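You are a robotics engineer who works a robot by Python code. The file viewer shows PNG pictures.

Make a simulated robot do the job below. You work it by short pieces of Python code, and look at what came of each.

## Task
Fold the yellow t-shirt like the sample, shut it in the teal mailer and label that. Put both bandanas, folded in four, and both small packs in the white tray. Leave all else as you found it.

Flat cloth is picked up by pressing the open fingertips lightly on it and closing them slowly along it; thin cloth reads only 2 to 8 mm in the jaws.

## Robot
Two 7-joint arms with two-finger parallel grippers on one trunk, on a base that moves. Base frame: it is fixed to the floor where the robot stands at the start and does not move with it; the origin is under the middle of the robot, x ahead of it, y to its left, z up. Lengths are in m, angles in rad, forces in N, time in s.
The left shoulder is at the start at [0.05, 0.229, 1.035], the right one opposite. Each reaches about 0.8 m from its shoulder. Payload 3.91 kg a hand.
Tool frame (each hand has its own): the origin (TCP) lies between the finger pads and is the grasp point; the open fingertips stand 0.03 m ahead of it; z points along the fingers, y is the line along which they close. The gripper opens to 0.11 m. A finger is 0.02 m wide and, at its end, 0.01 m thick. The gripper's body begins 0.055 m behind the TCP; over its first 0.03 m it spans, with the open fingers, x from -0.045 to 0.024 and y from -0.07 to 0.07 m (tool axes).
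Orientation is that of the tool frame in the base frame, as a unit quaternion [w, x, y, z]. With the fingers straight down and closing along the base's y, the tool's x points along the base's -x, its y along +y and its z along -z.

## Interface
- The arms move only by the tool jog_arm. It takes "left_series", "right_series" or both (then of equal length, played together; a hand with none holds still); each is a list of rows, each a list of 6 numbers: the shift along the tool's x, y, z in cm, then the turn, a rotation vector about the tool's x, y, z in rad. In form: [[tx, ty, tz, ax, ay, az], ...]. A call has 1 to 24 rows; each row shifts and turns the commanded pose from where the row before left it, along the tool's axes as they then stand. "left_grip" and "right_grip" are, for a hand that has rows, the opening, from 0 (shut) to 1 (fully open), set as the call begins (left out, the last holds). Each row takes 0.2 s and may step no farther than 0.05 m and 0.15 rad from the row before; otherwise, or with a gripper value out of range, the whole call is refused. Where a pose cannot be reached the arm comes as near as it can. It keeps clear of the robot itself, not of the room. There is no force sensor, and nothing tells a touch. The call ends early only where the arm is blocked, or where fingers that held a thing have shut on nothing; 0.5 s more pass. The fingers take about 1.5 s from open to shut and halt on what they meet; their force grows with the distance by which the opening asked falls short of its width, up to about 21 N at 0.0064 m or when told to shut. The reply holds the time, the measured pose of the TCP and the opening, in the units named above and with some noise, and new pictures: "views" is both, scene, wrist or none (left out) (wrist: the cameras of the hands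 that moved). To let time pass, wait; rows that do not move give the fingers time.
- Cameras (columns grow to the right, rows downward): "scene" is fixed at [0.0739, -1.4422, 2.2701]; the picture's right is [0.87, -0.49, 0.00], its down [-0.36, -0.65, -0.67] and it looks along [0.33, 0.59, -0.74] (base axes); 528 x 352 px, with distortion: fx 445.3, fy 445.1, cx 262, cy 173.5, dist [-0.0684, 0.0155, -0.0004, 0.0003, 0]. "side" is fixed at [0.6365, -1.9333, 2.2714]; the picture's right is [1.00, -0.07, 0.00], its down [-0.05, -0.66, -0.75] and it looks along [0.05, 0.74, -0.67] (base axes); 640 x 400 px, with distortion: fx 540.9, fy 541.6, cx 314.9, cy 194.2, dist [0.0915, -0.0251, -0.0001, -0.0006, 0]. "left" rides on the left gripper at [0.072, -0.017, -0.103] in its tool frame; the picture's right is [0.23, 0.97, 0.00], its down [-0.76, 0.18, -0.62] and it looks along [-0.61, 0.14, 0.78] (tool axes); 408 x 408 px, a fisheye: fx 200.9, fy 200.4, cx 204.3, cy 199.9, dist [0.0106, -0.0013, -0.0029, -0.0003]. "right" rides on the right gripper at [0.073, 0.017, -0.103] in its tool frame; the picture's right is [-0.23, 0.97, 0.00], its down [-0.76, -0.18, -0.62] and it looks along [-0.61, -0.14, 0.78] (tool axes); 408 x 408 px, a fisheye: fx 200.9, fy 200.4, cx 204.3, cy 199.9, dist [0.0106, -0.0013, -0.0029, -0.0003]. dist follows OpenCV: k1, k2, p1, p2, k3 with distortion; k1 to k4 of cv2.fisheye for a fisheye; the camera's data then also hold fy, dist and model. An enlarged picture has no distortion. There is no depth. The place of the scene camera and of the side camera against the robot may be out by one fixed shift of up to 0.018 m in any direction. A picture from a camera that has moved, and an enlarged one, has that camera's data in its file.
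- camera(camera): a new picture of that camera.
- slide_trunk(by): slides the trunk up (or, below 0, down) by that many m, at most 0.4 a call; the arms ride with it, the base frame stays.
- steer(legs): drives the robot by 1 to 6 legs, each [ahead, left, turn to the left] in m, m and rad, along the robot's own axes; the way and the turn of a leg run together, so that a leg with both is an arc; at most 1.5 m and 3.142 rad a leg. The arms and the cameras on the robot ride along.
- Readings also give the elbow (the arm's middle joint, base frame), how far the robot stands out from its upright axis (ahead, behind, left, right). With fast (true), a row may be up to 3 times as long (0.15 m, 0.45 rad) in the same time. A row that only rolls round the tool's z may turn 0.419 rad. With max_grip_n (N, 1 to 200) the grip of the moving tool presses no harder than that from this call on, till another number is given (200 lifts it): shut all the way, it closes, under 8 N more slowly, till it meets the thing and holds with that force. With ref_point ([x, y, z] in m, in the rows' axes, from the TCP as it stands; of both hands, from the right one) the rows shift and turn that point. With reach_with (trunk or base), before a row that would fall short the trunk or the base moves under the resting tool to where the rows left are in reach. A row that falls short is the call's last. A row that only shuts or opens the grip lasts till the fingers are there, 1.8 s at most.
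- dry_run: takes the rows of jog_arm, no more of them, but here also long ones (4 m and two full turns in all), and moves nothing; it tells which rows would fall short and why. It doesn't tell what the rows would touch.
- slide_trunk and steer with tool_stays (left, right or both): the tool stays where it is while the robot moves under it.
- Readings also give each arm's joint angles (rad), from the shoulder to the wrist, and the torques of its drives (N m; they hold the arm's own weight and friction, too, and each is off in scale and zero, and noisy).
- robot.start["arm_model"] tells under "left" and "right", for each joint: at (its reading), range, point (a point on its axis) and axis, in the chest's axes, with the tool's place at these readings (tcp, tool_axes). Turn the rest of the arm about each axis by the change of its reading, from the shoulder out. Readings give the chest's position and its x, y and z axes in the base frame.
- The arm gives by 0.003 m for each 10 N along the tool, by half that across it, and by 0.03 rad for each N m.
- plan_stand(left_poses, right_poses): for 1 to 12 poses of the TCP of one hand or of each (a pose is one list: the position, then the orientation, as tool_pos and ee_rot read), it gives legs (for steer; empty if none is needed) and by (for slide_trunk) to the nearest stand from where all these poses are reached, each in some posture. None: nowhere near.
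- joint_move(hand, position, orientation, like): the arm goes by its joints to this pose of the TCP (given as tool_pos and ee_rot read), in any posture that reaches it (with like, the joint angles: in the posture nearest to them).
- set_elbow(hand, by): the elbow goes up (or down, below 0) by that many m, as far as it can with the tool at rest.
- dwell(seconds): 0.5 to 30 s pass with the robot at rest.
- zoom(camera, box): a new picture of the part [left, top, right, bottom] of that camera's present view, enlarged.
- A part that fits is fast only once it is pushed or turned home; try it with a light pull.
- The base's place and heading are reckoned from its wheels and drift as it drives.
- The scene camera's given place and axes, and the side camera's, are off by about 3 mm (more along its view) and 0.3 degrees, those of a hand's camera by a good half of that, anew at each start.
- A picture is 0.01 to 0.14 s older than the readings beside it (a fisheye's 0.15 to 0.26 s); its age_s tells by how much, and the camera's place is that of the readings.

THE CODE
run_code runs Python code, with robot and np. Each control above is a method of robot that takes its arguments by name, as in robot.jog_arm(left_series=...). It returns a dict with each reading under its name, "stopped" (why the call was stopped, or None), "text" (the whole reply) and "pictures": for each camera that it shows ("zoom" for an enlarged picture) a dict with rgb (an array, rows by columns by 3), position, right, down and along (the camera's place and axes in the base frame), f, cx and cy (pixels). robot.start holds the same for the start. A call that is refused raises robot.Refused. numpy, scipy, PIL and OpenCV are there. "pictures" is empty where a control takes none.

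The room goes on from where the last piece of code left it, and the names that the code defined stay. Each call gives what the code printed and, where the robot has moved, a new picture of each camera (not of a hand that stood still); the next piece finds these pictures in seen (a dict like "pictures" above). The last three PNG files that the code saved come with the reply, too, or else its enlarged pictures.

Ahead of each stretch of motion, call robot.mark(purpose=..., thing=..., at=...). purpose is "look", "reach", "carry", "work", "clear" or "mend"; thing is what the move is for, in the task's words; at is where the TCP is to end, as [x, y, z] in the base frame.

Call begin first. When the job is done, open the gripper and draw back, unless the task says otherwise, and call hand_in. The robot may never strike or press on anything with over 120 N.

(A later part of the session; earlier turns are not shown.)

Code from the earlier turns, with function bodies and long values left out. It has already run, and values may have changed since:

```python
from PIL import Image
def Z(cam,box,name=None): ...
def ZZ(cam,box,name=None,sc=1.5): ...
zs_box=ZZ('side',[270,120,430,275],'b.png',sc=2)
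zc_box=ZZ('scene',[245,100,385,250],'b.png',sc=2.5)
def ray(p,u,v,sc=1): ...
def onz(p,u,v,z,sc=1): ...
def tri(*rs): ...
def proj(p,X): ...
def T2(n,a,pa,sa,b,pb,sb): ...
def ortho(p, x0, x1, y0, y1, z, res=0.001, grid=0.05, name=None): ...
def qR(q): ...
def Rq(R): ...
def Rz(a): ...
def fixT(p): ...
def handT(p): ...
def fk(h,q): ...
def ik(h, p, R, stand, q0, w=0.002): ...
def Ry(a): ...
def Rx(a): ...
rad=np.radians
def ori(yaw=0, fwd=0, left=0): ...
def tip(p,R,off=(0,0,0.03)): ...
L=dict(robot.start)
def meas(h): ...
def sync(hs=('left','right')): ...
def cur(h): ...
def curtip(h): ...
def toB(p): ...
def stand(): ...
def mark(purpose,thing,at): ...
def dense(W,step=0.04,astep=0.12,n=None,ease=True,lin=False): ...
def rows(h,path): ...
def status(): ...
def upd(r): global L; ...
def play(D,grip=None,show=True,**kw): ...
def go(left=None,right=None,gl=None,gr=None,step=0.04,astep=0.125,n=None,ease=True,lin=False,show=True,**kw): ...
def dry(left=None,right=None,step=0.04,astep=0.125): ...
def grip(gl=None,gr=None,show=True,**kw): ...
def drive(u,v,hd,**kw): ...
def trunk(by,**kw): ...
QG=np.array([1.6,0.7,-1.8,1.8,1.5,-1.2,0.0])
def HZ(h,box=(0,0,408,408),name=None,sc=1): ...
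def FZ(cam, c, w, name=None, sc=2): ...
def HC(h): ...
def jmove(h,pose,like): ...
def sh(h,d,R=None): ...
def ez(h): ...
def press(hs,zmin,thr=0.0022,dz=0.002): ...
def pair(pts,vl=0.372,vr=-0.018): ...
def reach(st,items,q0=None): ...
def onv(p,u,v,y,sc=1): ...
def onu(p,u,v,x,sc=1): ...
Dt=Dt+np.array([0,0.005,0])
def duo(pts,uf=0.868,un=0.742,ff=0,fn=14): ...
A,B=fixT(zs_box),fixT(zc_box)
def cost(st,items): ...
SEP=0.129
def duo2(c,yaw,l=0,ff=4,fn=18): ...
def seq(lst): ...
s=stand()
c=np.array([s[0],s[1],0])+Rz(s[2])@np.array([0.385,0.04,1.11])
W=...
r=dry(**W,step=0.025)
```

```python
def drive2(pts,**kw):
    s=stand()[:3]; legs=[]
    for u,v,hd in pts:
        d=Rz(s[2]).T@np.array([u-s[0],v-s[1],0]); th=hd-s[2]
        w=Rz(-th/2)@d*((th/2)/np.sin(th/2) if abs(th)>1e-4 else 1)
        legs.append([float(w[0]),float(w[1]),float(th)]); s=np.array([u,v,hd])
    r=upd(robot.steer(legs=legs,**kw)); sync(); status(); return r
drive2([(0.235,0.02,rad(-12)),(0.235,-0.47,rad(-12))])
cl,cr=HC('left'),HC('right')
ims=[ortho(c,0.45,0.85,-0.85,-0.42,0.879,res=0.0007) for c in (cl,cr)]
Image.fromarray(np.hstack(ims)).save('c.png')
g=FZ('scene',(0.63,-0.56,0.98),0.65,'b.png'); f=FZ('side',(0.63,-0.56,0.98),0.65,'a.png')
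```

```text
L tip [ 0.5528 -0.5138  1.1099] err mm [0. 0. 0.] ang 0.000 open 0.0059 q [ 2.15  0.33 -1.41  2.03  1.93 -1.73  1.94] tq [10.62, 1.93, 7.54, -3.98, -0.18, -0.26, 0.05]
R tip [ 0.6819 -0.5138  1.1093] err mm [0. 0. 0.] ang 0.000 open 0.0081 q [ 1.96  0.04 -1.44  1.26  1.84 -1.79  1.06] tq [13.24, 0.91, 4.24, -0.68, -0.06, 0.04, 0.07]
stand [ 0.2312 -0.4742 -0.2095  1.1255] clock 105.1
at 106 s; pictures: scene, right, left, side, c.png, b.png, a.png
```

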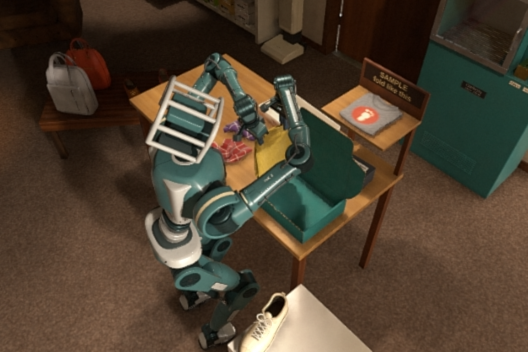

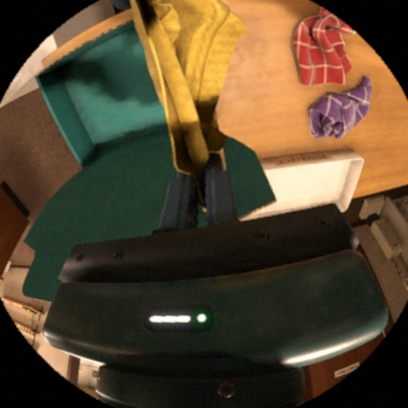

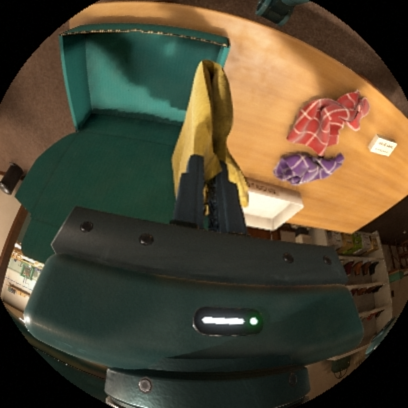

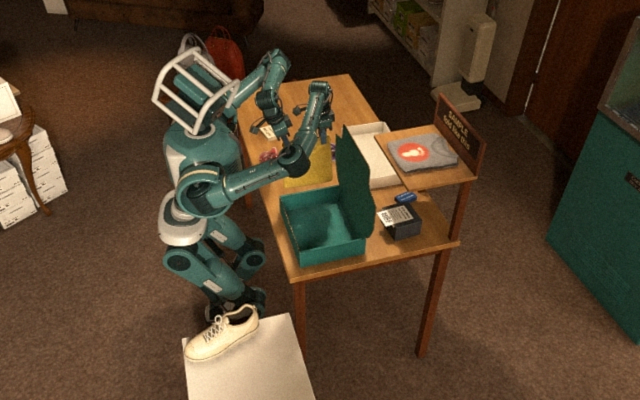

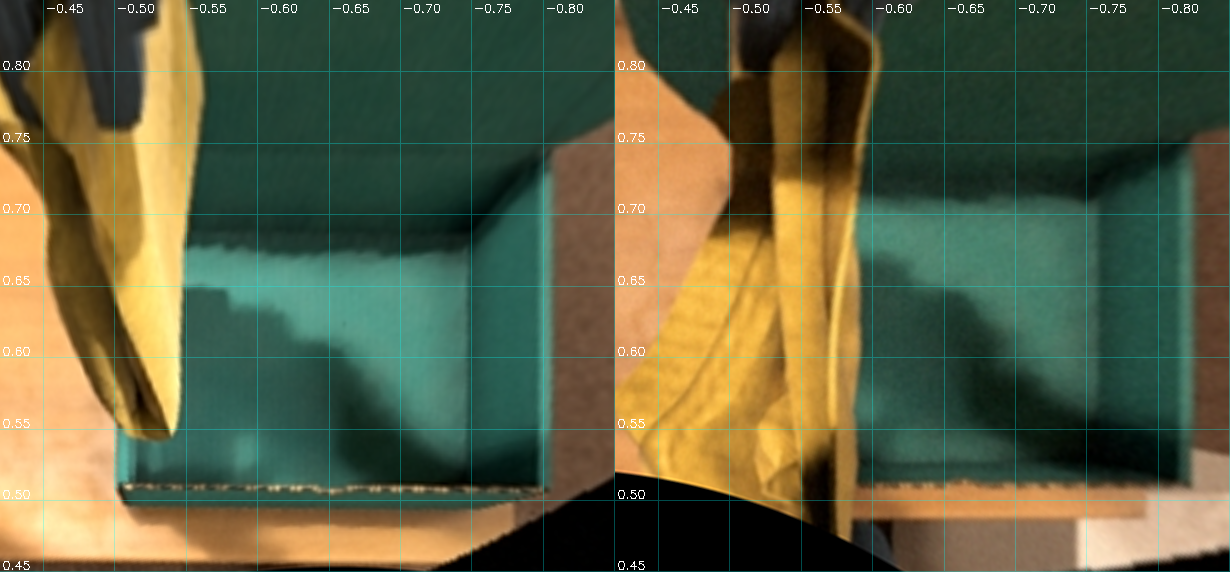

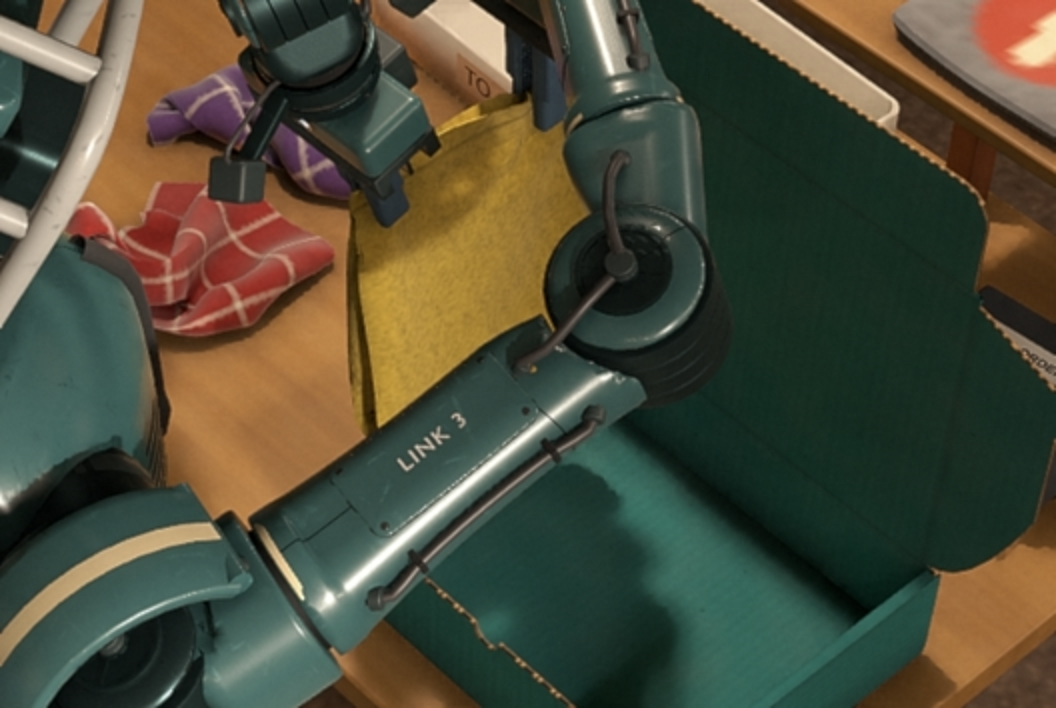

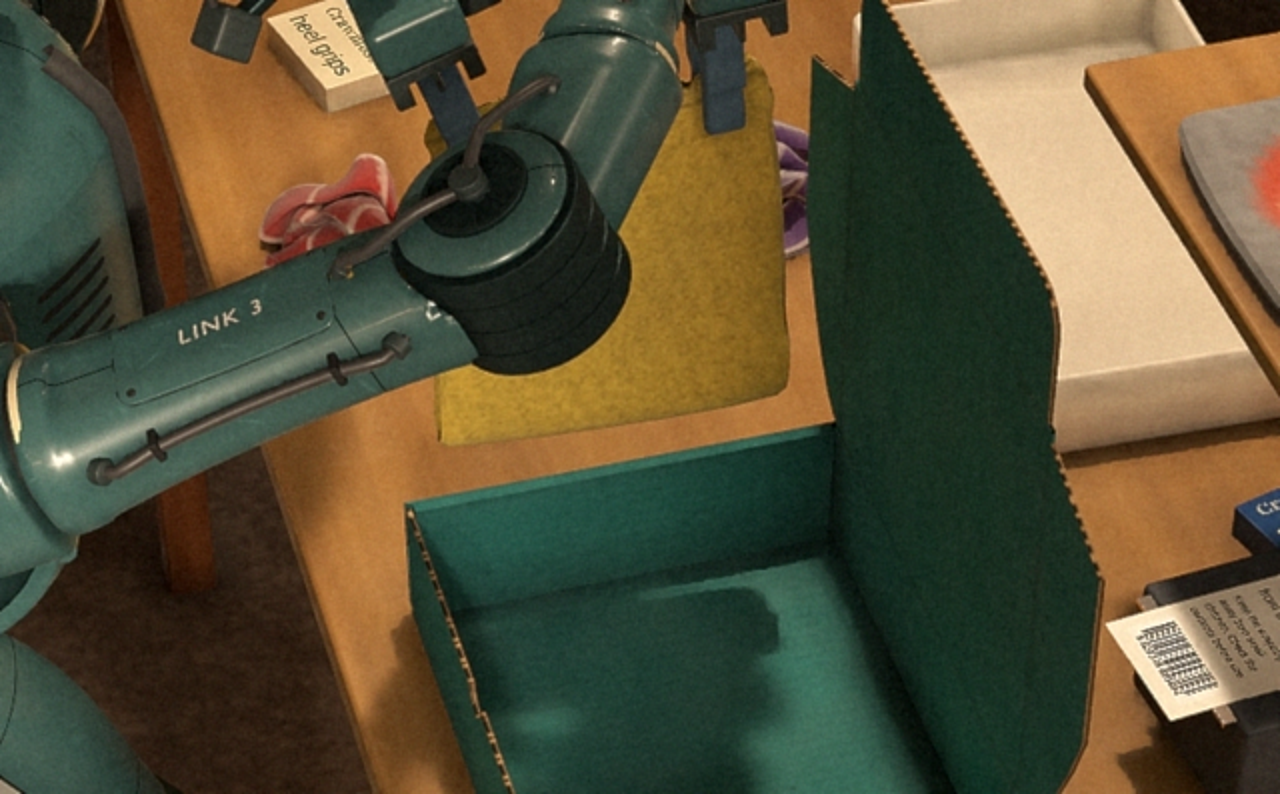

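```python
def ftip(h,s=-1,x=0):
    p,R=meas(h); w=L[h+'_opening']/2+0.01
    return p+R@np.array([x,s*w,0.03])
x,e=tri(ray(f,726,131,2),ray(g,549,126,2)); print('R',x,e,x-ftip('right'))
o,d=ray(g,394,221,2); t=ftip('left'); print('L off',(o+d*(t[2]-o[2])/d[2])-t)
print('packet bottom',onv(f,441,444,-0.52,2),onv(f,786,390,-0.52,2))
```

```text
R [ 0.6899 -0.5091  1.0991] 0.0002 [ 0.0079  0.0187 -0.0102]
L off [0.0049 0.0088 0.    ]
packet bottom [ 0.5338 -0.52    0.938 ] [ 0.7219 -0.52    0.9303]
at 106 s; pictures: none, as the robot has not moved
```

```python
Dt=Dt+np.array([0.007,0.010,0])
W=seq([duo2((0.637,v,z),0,l) for v,z,l in ((-0.535,1.07,0),(-0.543,0.99,0),(-0.565,0.96,0),(-0.675,0.865,2),(-0.722,0.838,4))])
r=dry(**W,step=0.02)
if 'short' not in r['text']:
    go(**W,step=0.02)
    cl,cr=HC('left'),HC('right')
    ims=[ortho(c,0.48,0.8,-0.85,-0.45,0.83,res=0.0007) for c in (cl,cr)]
    Image.fromarray(np.hstack(ims)).save('c.png')
    g=FZ('scene',(0.64,-0.65,0.86),0.5,'b.png'); f=FZ('side',(0.64,-0.65,0.86),0.5,'a.png')
```

```text
rows 20 every row is in reach
L tip [ 0.5725 -0.7226  0.8388] err mm [ 0.1 -0.4  0.8] ang 0.007 open 0.0059 q [ 1.39 -0.41 -1.67  1.23  1.14 -1.64  1.84] tq [13.02, -2.34, 8.18, 1.5, -0.33, -0.17, 0.09]
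R tip [ 0.7008 -0.7219  0.8377] err mm [-0.7  0.3 -0.3] ang 0.005 open 0.0084 q [ 1.51  0.66 -1.7   1.6   1.52 -1.31  0.74] tq [13.06, -0.25, 4.9, 1.38, -0.1, 0.04, 0.06]
stand [ 0.2382 -0.4643 -0.2095  1.1262] clock 113.5
at 114 s; pictures: scene, right, left, side, c.png, b.png, a.png
```

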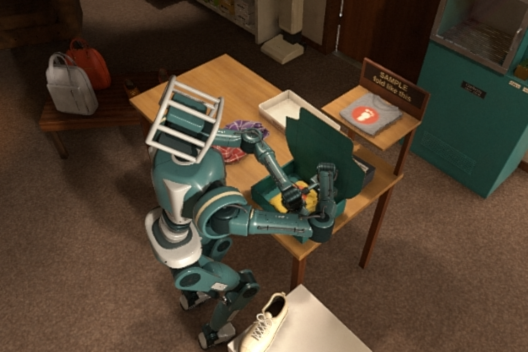

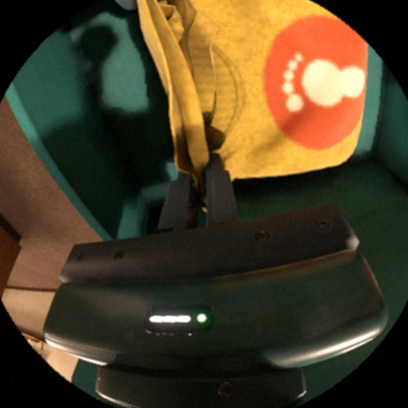

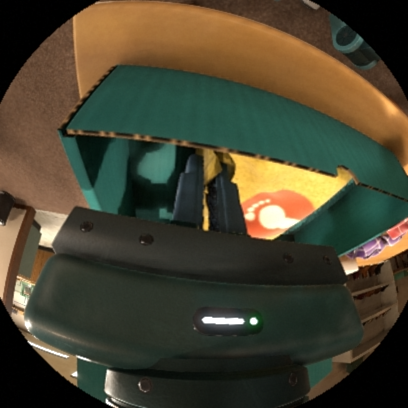

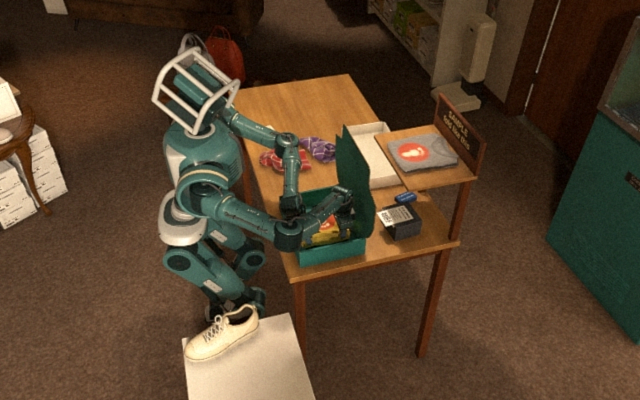

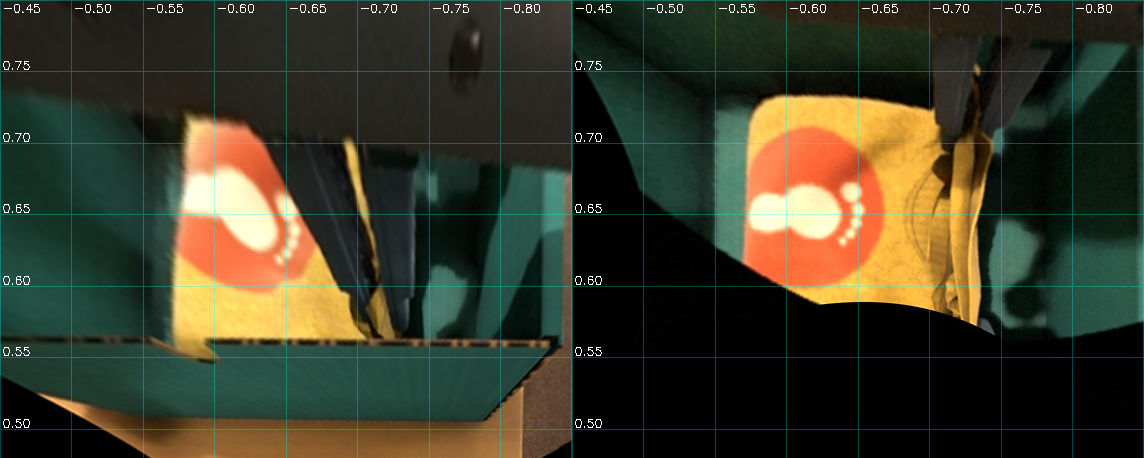

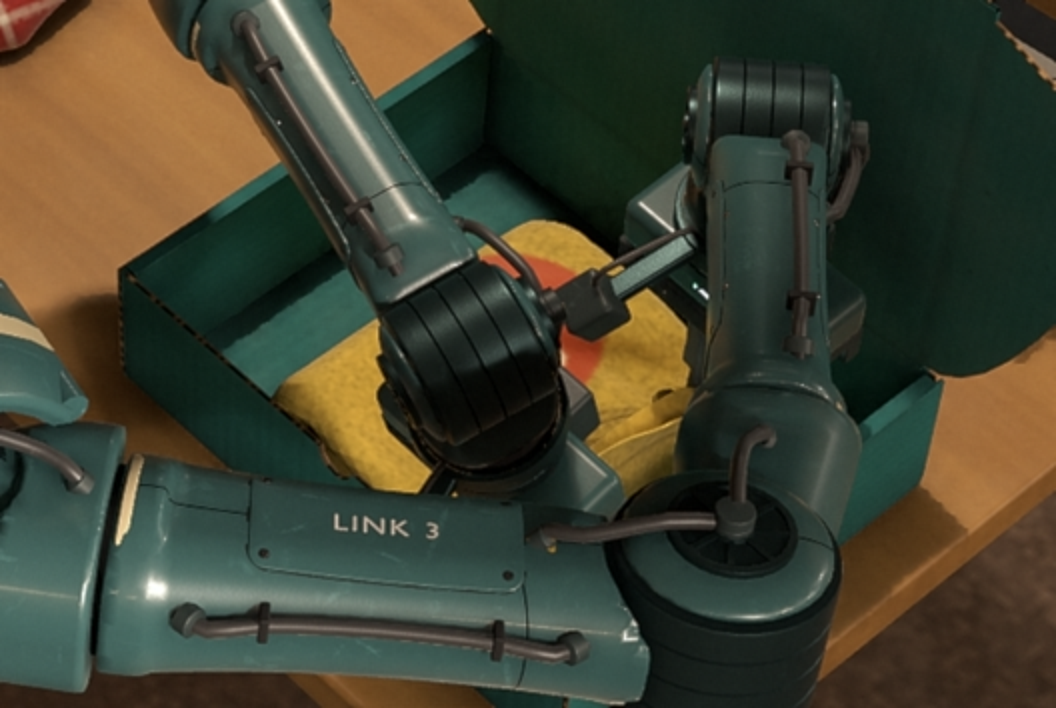

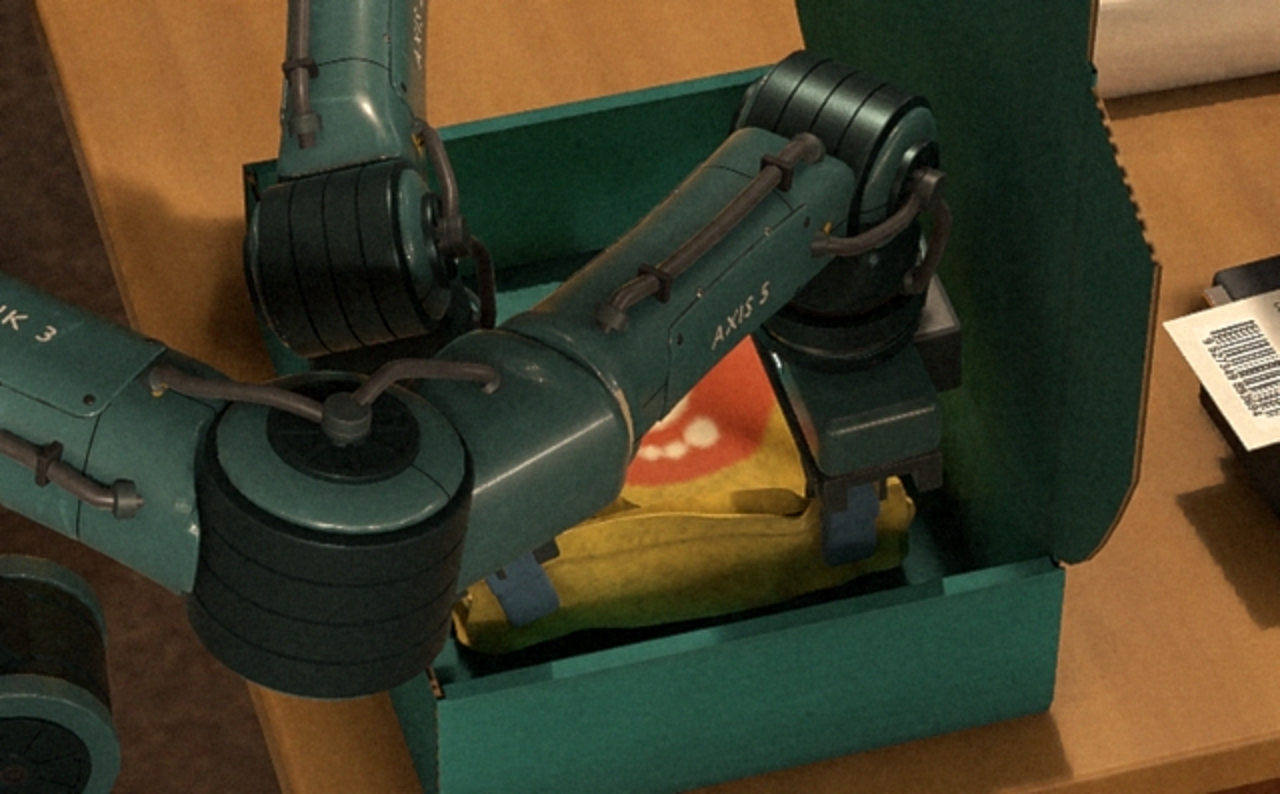

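```python
mark('mend','yellow t-shirt',(0.637,-0.69,0.868))
W=seq([duo2((0.639,v,z),0,l) for v,z,l in ((-0.68,0.875,3),(-0.59,0.955,0),(-0.535,0.995,0),(-0.533,0.978,0),(-0.56,0.95,1),(-0.655,0.865,5),(-0.692,0.836,9))])
r=dry(**W,step=0.024)
if 'short' not in r['text']:
    go(**W,step=0.024)
    cl,cr=HC('left'),HC('right')
    ims=[ortho(c,0.48,0.8,-0.85,-0.45,0.83,res=0.0007) for c in (cl,cr)]
    Image.fromarray(np.hstack(ims)).save('c.png')
    g=FZ('scene',(0.64,-0.65,0.86),0.5,'b.png')
```

```text
rows 22 every row is in reach
L tip [ 0.5735 -0.6919  0.8366] err mm [-0.9  0.1  0.6] ang 0.002 open 0.0059 q [ 1.54 -0.39 -1.81  1.29  1.36 -1.59  1.89] tq [13.36, 0.28, 8.2, 0.46, -0.2, -0.29, 0.08]
R tip [ 0.7024 -0.6921  0.835 ] err mm [-1.  -0.3 -1.1] ang 0.005 open 0.0081 q [ 1.48  0.64 -1.66  1.59  1.57 -1.26  0.74] tq [13.97, -0.22, 5.06, 1.54, -0.01, 0.05, 0.09]
stand [ 0.2382 -0.4643 -0.2095  1.1248] clock 118.7
at 119 s; pictures: scene, right, left, side, c.png, b.png
```

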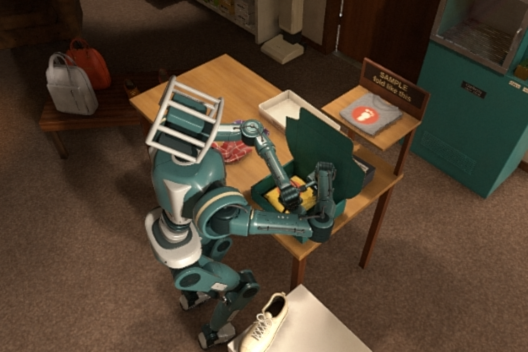

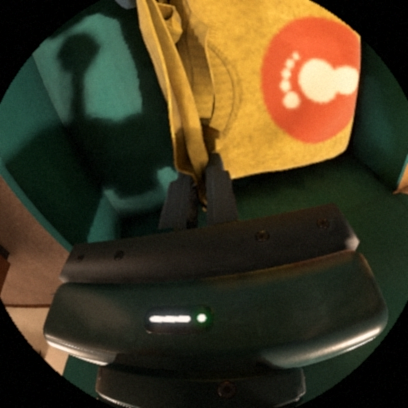

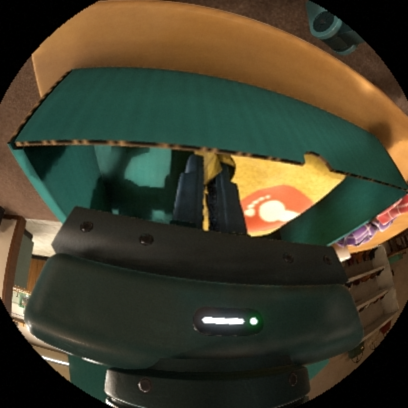

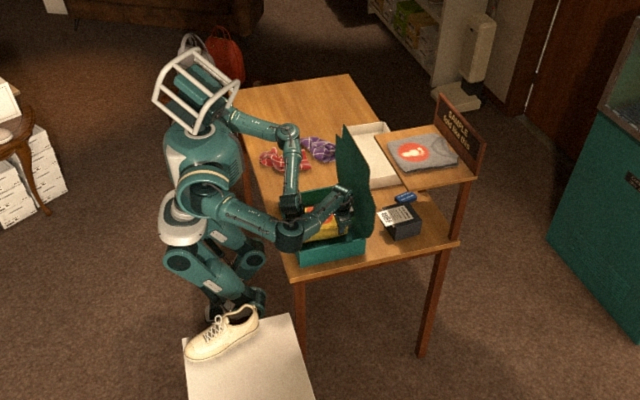

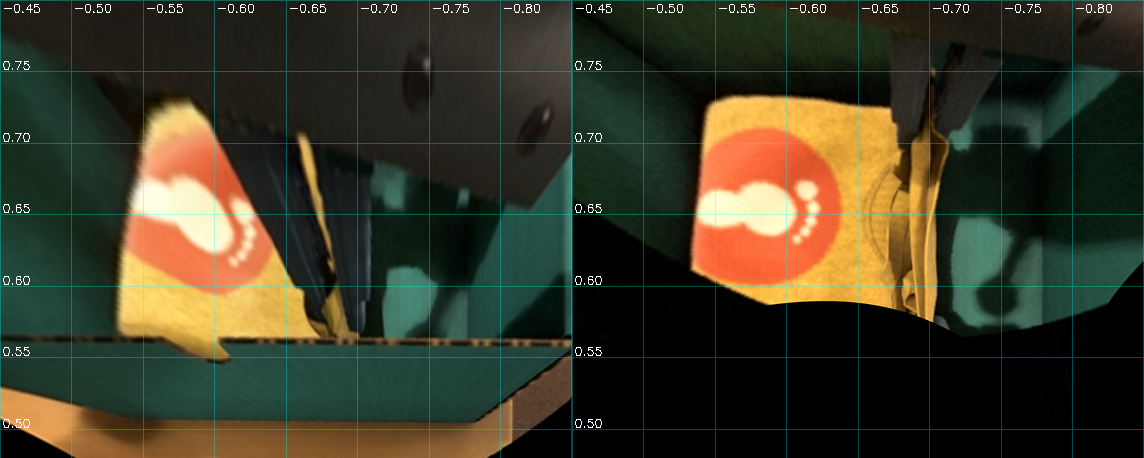

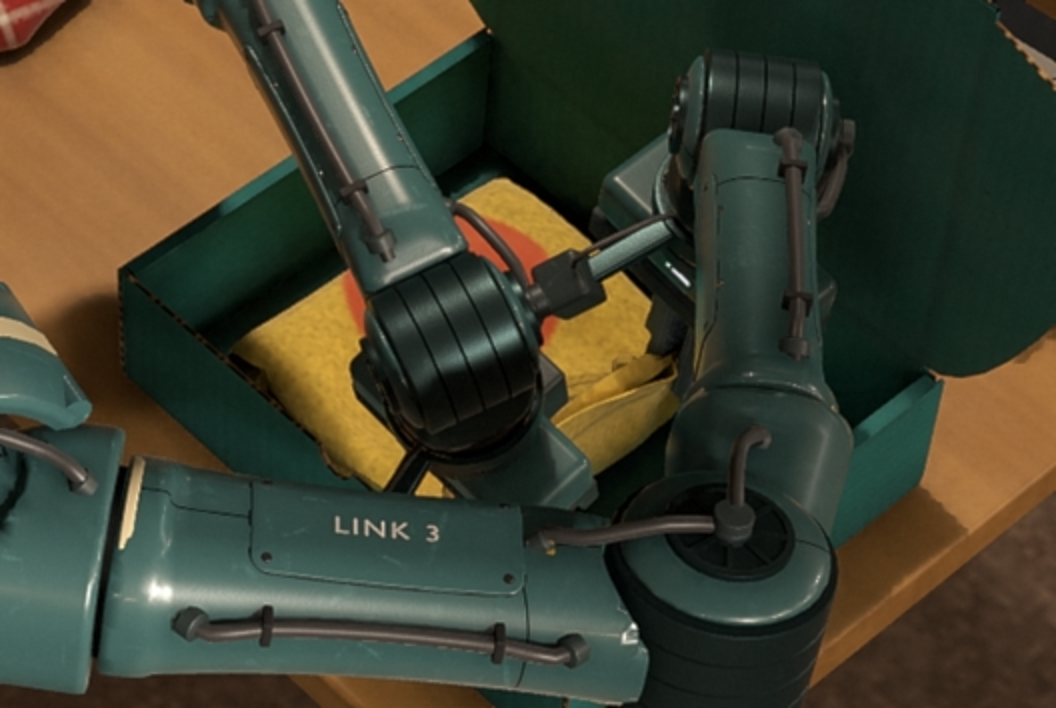

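```python
mark('clear','yellow t-shirt',(0.639,-0.73,0.93))
W=seq([duo2((0.639,v,z),0,l) for v,z,l in ((-0.70,0.836,8),(-0.717,0.837,4),(-0.73,0.842,0),(-0.733,0.865,-1),(-0.725,0.91,-2))])
r=dry(**W,step=0.01)
if 'short' not in r['text']:
    go(**W,step=0.01,gl=0.05,gr=0.05,max_grip_n=200)
    cl,cr=HC('left'),HC('right')
    ims=[ortho(c,0.48,0.8,-0.85,-0.45,0.825,res=0.0006) for c in (cl,cr)]
    Image.fromarray(np.hstack(ims)).save('c.png')
    g=FZ('scene',(0.64,-0.65,0.86),0.45,'b.png'); f=FZ('side',(0.64,-0.65,0.86),0.45,'a.png')
```

```text
rows 12 every row is in reach
L tip [ 0.5747 -0.7254  0.9104] err mm [ 0.3 -0.4  0.4] ang 0.004 open 0.0499 q [ 1.64 -0.34 -1.65  1.36  1.35 -1.56  1.93] tq [12.23, 0.94, 9.01, -0.51, -0.22, -0.25, 0.0]
R tip [ 0.7031 -0.7253  0.9098] err mm [-0.5 -0.4 -0.2] ang 0.005 open 0.0502 q [ 1.65  0.63 -1.67  1.62  1.56 -1.48  0.78] tq [13.09, -1.61, 4.99, 0.43, -0.04, 0.07, 0.01]
stand [ 0.2382 -0.4643 -0.2095  1.1261] clock 122.5
at 122 s; pictures: scene, right, left, side, c.png, b.png, a.png
```

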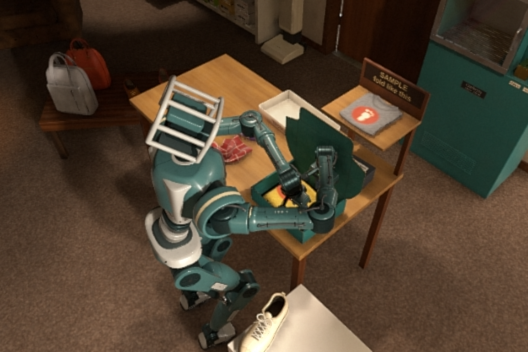

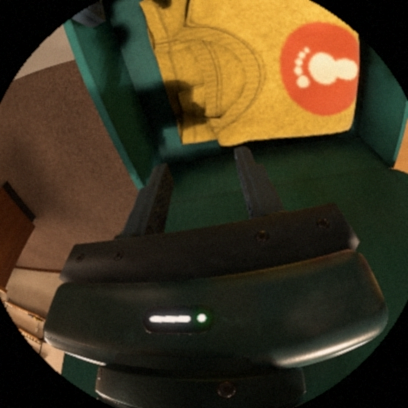

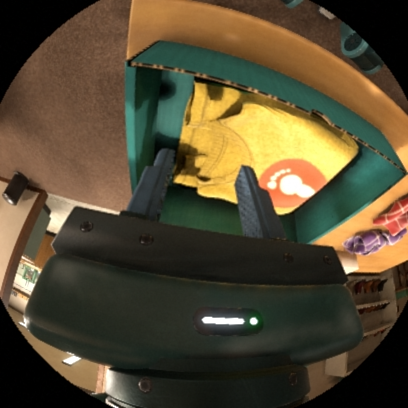

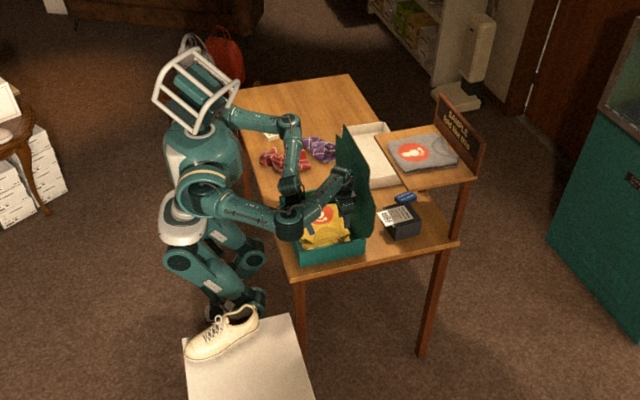

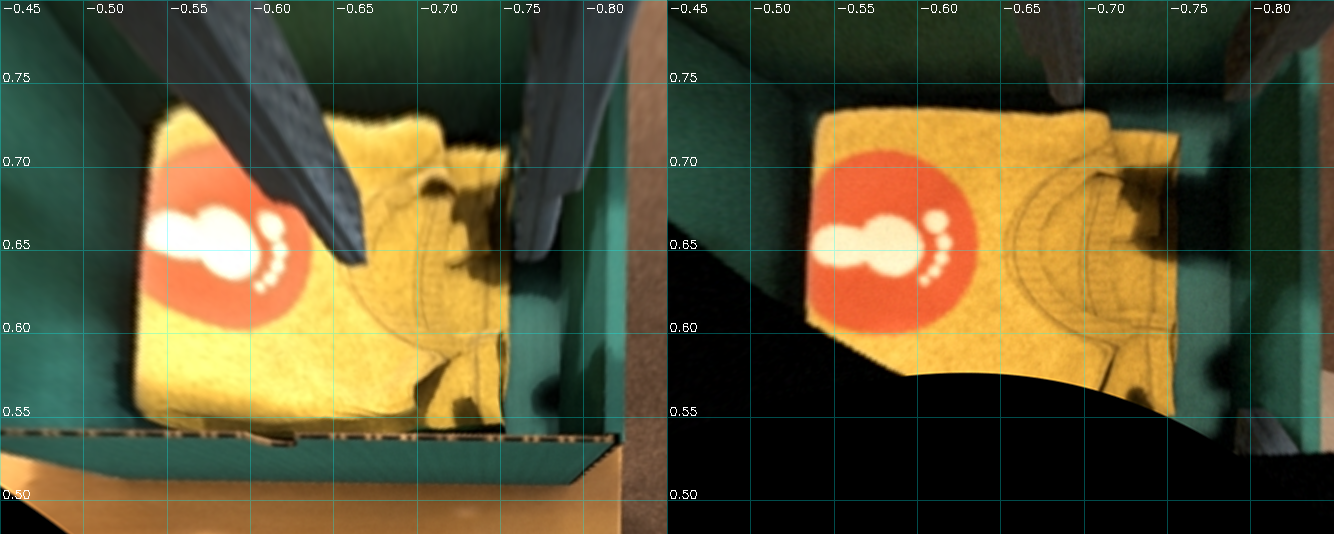

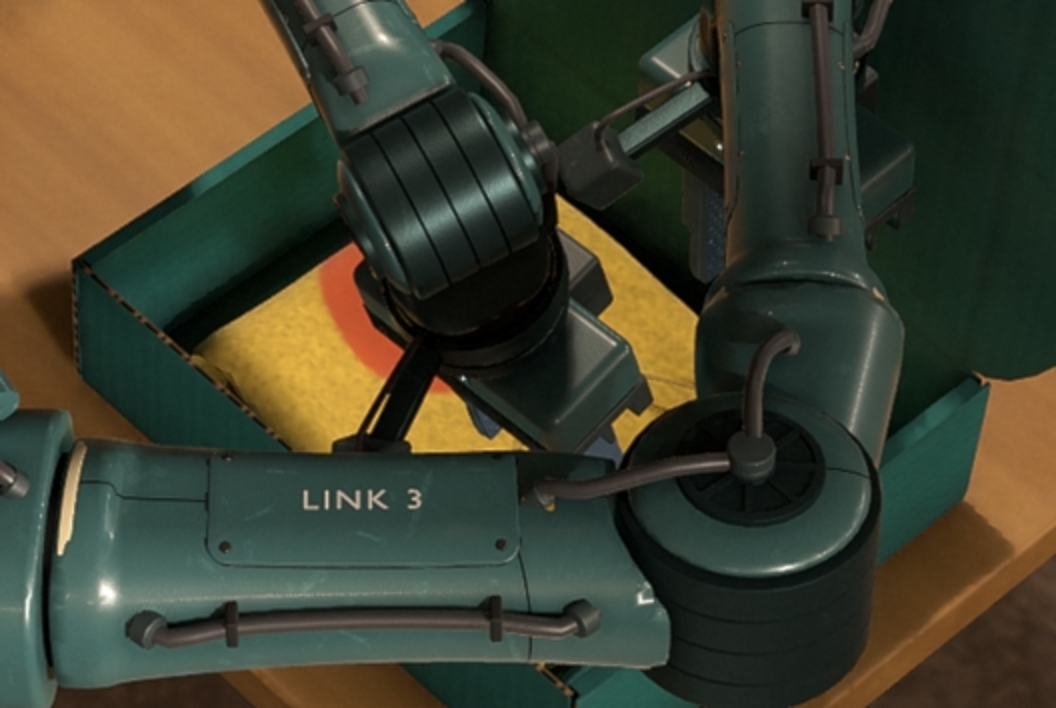

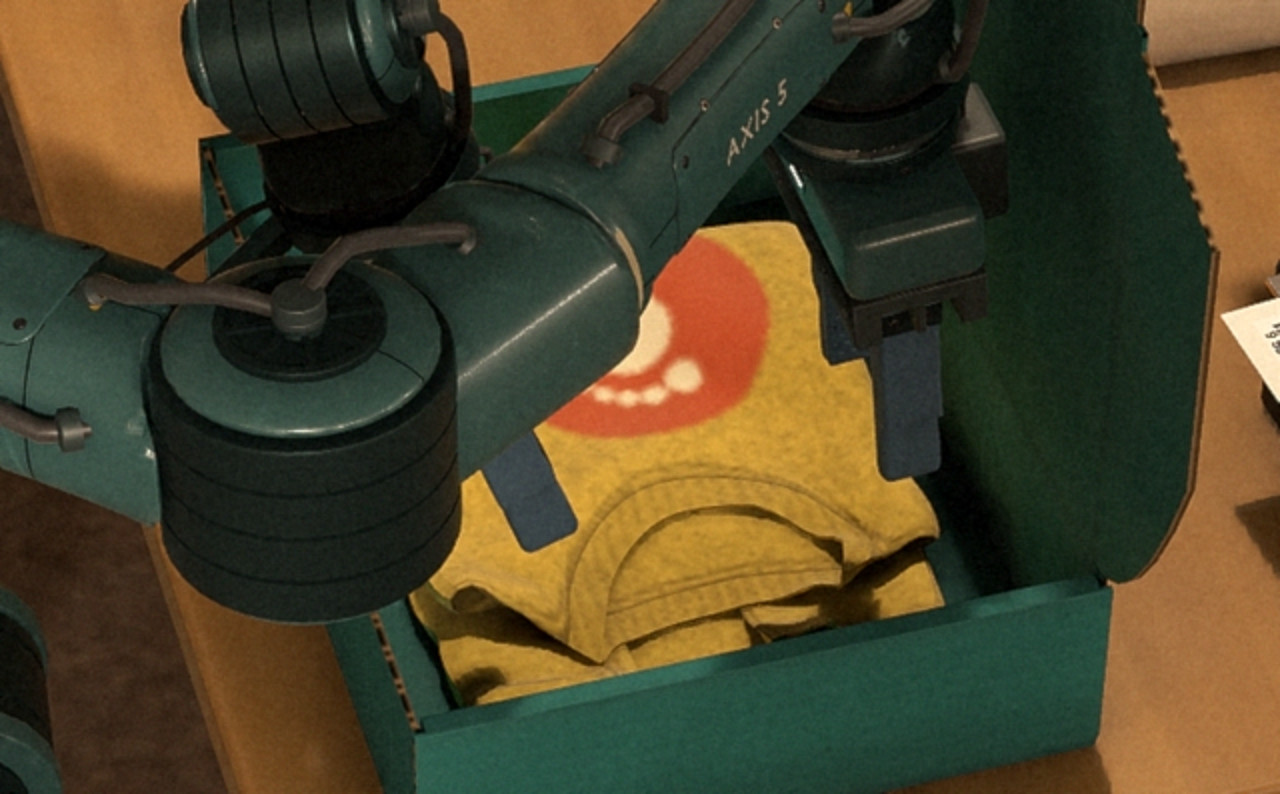

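```python
hl=HZ('left',(150,60,290,220),'a.png',2); hr=HZ('right',(120,0,290,170),'c.png',2)
```

```text
at 122 s; pictures: a.png, c.png
```

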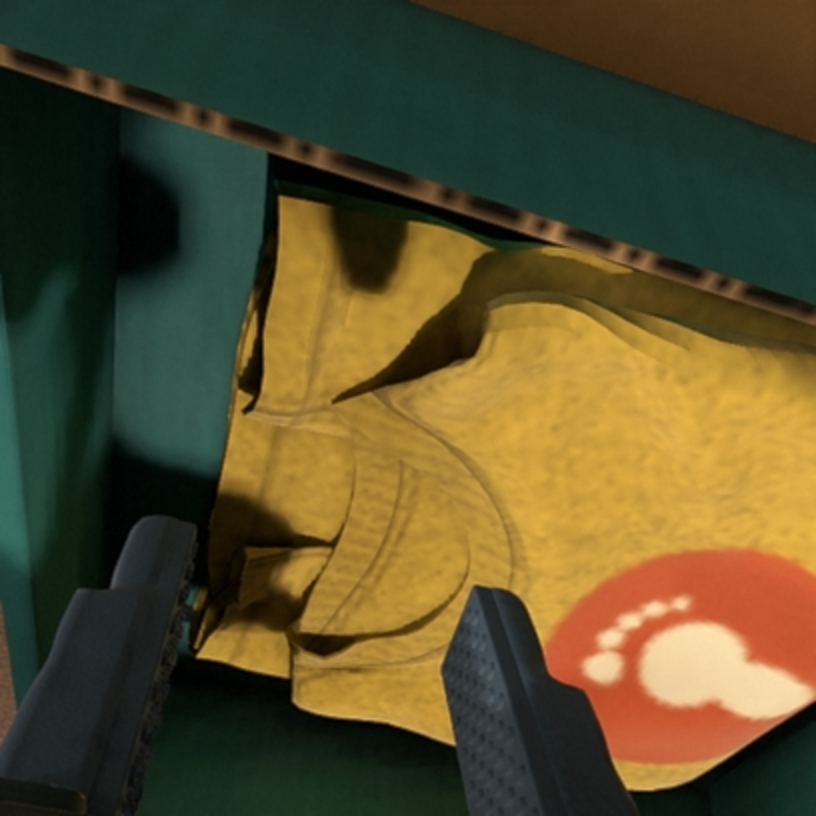

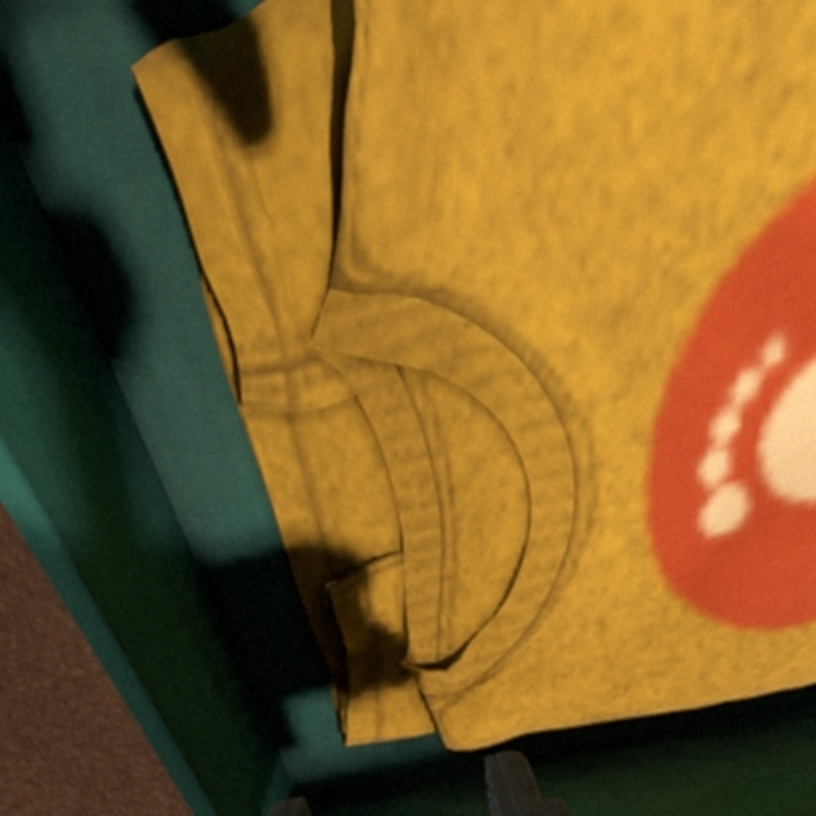

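```python
print('near collar tip',tri(ray(hl,333,403,2),ray(hr,311,343,2)),tri(ray(hl,333,403,2),ray(f,603,662,2)))
print('far collar tip',tri(ray(hl,289,631,2),ray(hr,402,662,2)),tri(ray(hr,402,662,2),ray(f,843,585,2)))
print('near corner',tri(ray(hl,489,307,2),ray(f,455,590,2)))
print('far corner',tri(ray(hl,293,705,2),ray(hr,449,749,2)),tri(ray(hr,449,749,2),ray(f,938,538,2)))
print('hem near',tri(ray(hl,279,195,2),ray(hr,133,67,2)),'hem far',tri(ray(hl,195,657,2),ray(hr,346,745,2)))
print('toe',tri(ray(hl,602,667,2),ray(hr,724,510,2)),tri(ray(hr,724,510,2),ray(f,684,376,2)))
print('floor/right wall',onz(hl,116,200,0.804,2),onz(hr,200,565,0.804,2))
```

```text
near collar tip (array([ 0.5999, -0.7291,  0.8137]), np.float64(0.002)) (array([ 0.6027, -0.7264,  0.8113]), np.float64(0.0017))
far collar tip (array([ 0.6928, -0.7233,  0.8184]), np.float64(0.0019)) (array([ 0.6916, -0.7246,  0.824 ]), np.float64(0.0002))
near corner (array([ 0.5562, -0.6992,  0.833 ]), np.float64(0.0027))
far corner (array([ 0.7336, -0.7122,  0.8212]), np.float64(0.0007)) (array([ 0.7313, -0.7128,  0.8249]), np.float64(0.0005))
hem near (array([ 0.5497, -0.7529,  0.82  ]), np.float64(0.0023)) hem far (array([ 0.723 , -0.7563,  0.8169]), np.float64(0.0022))
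toe (array([ 0.6682, -0.6098,  0.8225]), np.float64(0.0002)) (array([ 0.6678, -0.6114,  0.8263]), np.float64(0.0005))
floor/right wall [ 0.5675 -0.7903  0.804 ] [ 0.6456 -0.7944  0.804 ]
at 122 s; pictures: none, as the robot has not moved
```

```python
def box2(vn,vf,z,l=0,un=0.573,uf=0.707): return tip((un,vn,z-0.001),ori(0,18,l)),tip((uf,vf,z),ori(0,4,l))
mark('mend','yellow t-shirt',(0.64,-0.70,0.846))
go(**seq([box2(-0.70,-0.706,0.85),box2(-0.696,-0.704,0.816)]),gl=0.04,gr=0.04,step=0.015)
grip(0,0,max_grip_n=7.5)
go(**seq([box2(-0.697,-0.704,0.85,2)]),step=0.01)
hl=HZ('left',(130,100,290,260),'a.png',2); hr=HZ('right',(120,30,300,210),'c.png',2); f=FZ('side',(0.64,-0.68,0.85),0.35,'b.png')
```

```text
L tip [ 0.5722 -0.6967  0.8159] err mm [-0.7 -0.7  0.9] ang 0.003 open 0.04 q [ 1.5  -0.3  -1.83  1.42  1.25 -1.45  2.  ] tq [12.18, -1.03, 8.34, 0.52, -0.28, -0.3, 0.09]
R tip [ 0.7061 -0.7036  0.816 ] err mm [-0.8  0.4 -0. ] ang 0.004 open 0.0403 q [ 1.5   0.56 -1.75  1.56  1.46 -1.31  0.81] tq [13.1, -0.96, 4.53, 1.11, -0.11, 0.03, 0.08]
stand [ 0.2382 -0.4643 -0.2095  1.1227] clock 124.5
L tip [ 0.573  -0.6972  0.8161] err mm [-0.  -1.2  1.1] ang 0.003 open 0.0034 q [ 1.5  -0.31 -1.82  1.42  1.25 -1.46  2.  ] tq [12.11, -1.5, 8.59, 0.43, -0.19, -0.16, 0.11]
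R tip [ 0.706  -0.7034  0.8162] err mm [-0.9  0.4  0.2] ang 0.006 open 0.0031 q [ 1.5   0.57 -1.74  1.57  1.46 -1.31  0.81] tq [12.7, -0.7, 4.25, 1.27, -0.11, 0.05, 0.06]
stand [ 0.2382 -0.4643 -0.2095  1.1227] clock 127.3
L tip [ 0.5732 -0.6974  0.8496] err mm [ 0.2 -0.2  0.6] ang 0.007 open 0.0037 q [ 1.55 -0.31 -1.76  1.42  1.3  -1.53  1.97] tq [13.17, -0.33, 8.87, 0.67, -0.09, -0.36, 0.14]
R tip [ 0.7057 -0.7038  0.8498] err mm [-1.4  0.3 -0.2] ang 0.003 open 0.0034 q [ 1.54  0.6  -1.7   1.6   1.51 -1.36  0.79] tq [14.28, -0.34, 5.15, 1.2, -0.04, -0.03, 0.07]
stand [ 0.2382 -0.4643 -0.2095  1.1226] clock 128.9
at 129 s; pictures: scene, right, left, side, a.png, c.png, b.png
```

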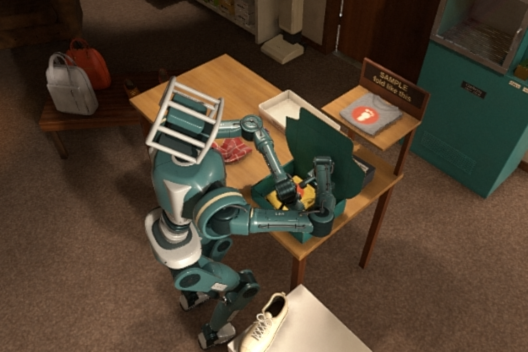

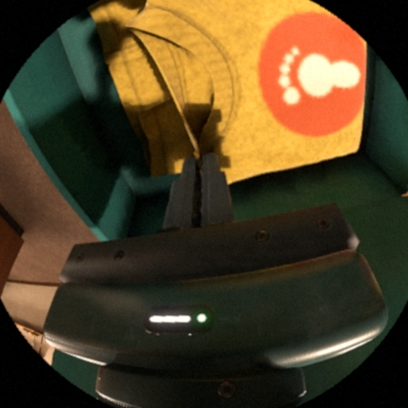

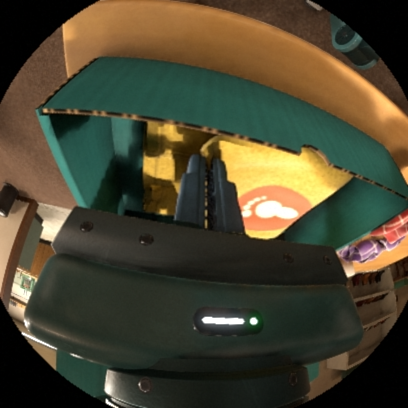

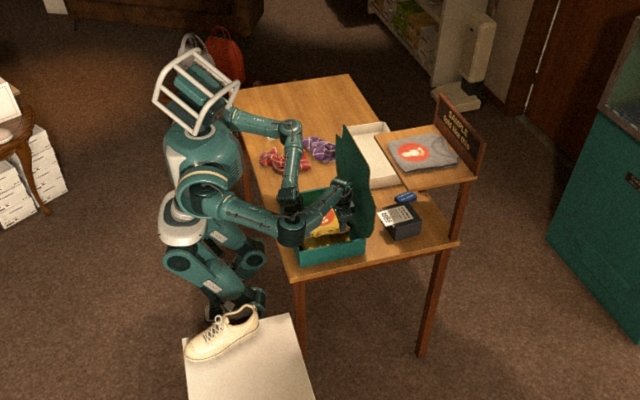

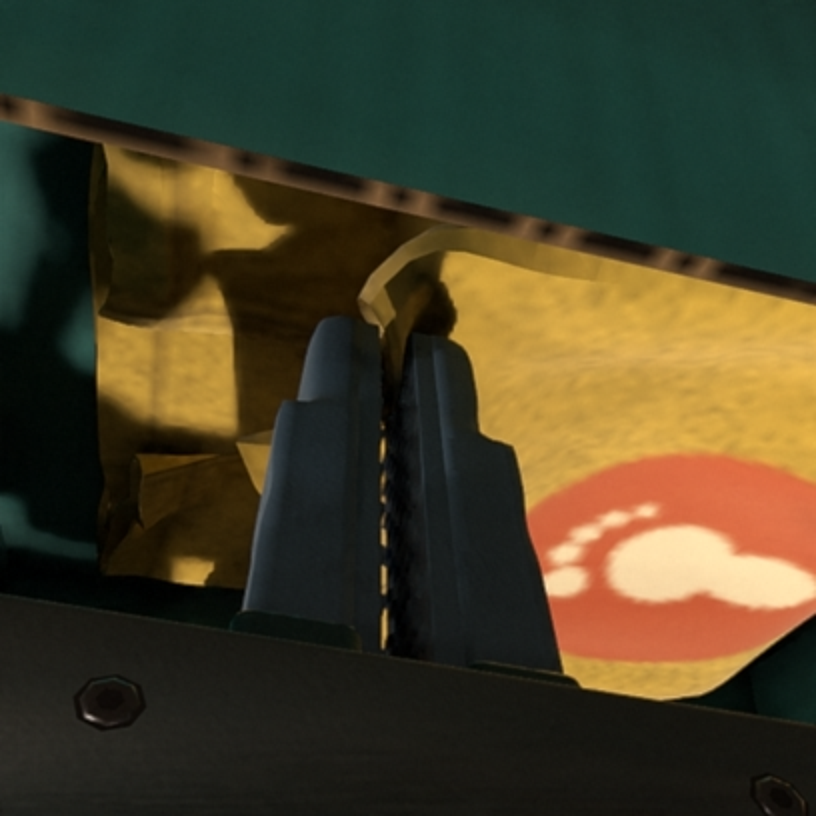

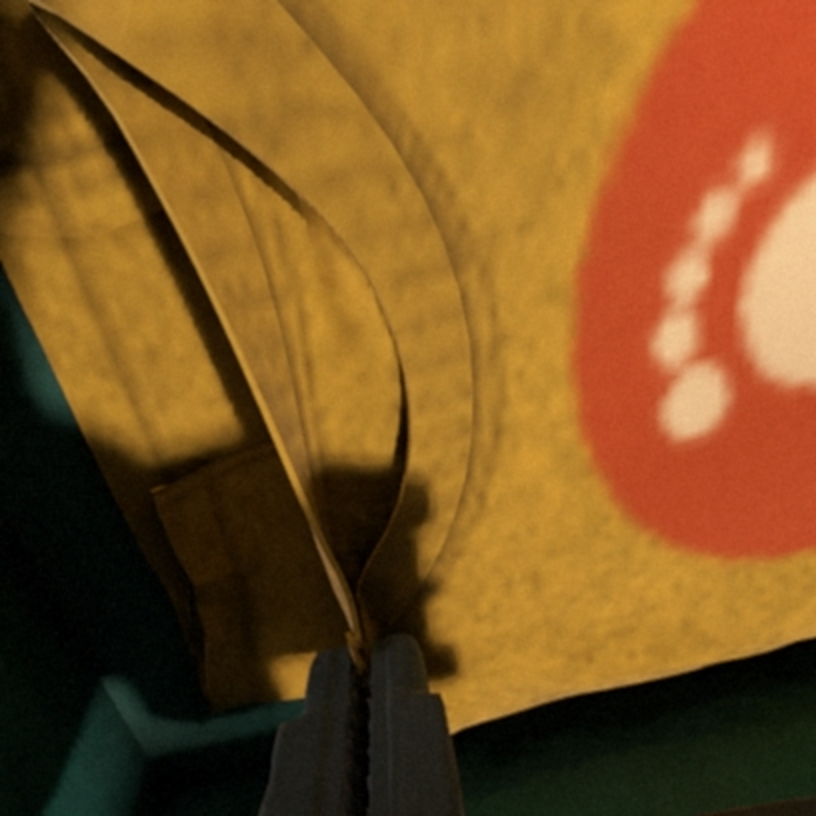

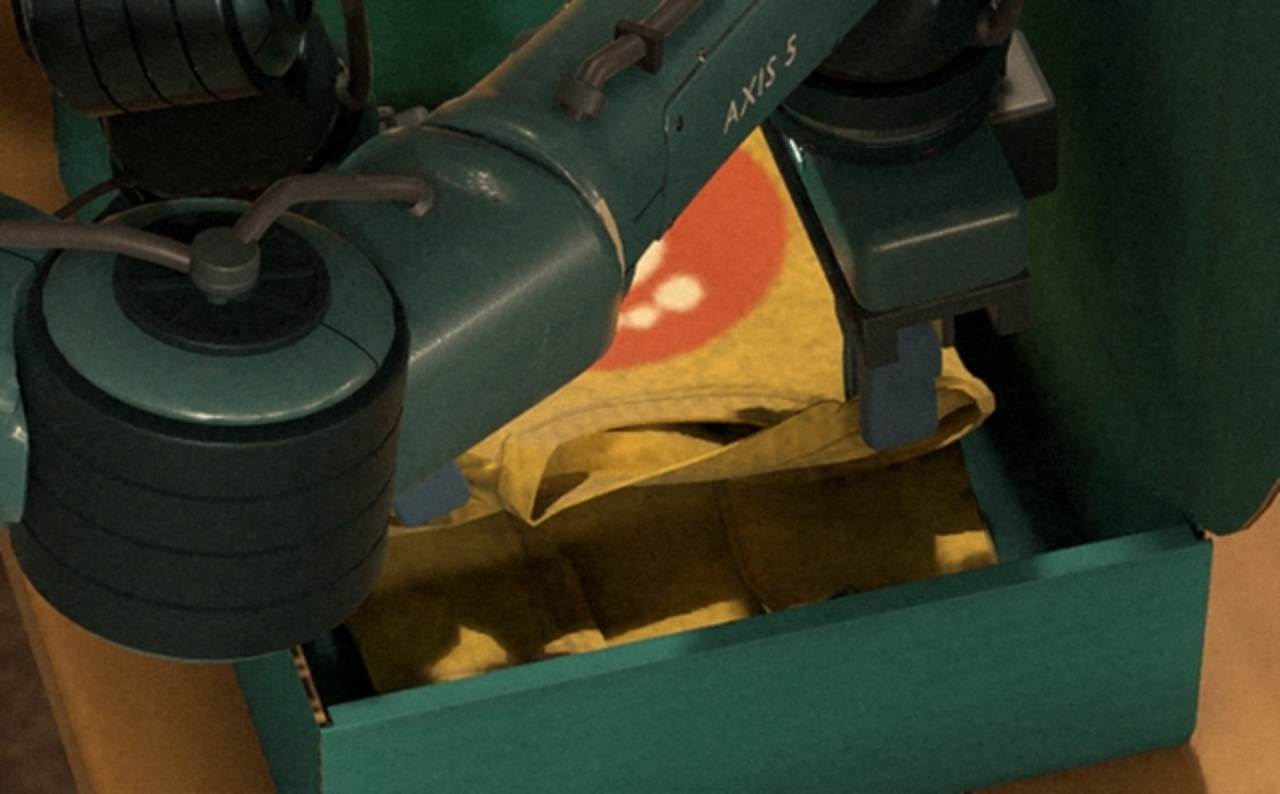

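```python
print('hem before',onz(hl,100,400,0.812,2),onz(hr,90,440,0.812,2))
go(**seq([box2(-0.707,-0.709,0.875,2),box2(-0.72,-0.72,0.862,3),box2(-0.726,-0.725,0.835,4)]),step=0.008)
cl,cr=HC('left'),HC('right')
ims=[ortho(c,0.48,0.8,-0.85,-0.45,0.82,res=0.0006) for c in (cl,cr)]
Image.fromarray(np.hstack(ims)).save('c.png')
g=FZ('scene',(0.64,-0.65,0.86),0.45,'b.png')
```

```text
hem before [ 0.6397 -0.7541  0.812 ] [ 0.6474 -0.7581  0.812 ]
L tip [ 0.5729 -0.7252  0.8433] err mm [-0.1  1.1  9.3] ang 0.009 open 0.0037 q [ 1.32 -0.41 -1.58  1.22  1.04 -1.71  1.81] tq [12.0, -3.02, 8.13, 2.34, -0.23, -0.25, 0.06]
R tip [ 0.7061 -0.725   0.8381] err mm [-0.9  0.2  3.1] ang 0.007 open 0.0034 q [ 1.5   0.65 -1.69  1.58  1.51 -1.32  0.72] tq [13.21, -0.27, 4.86, 1.41, -0.03, 0.18, 0.06]
stand [ 0.2383 -0.4644 -0.2095  1.1259] clock 131.5
at 132 s; pictures: scene, right, left, side, c.png, b.png
```

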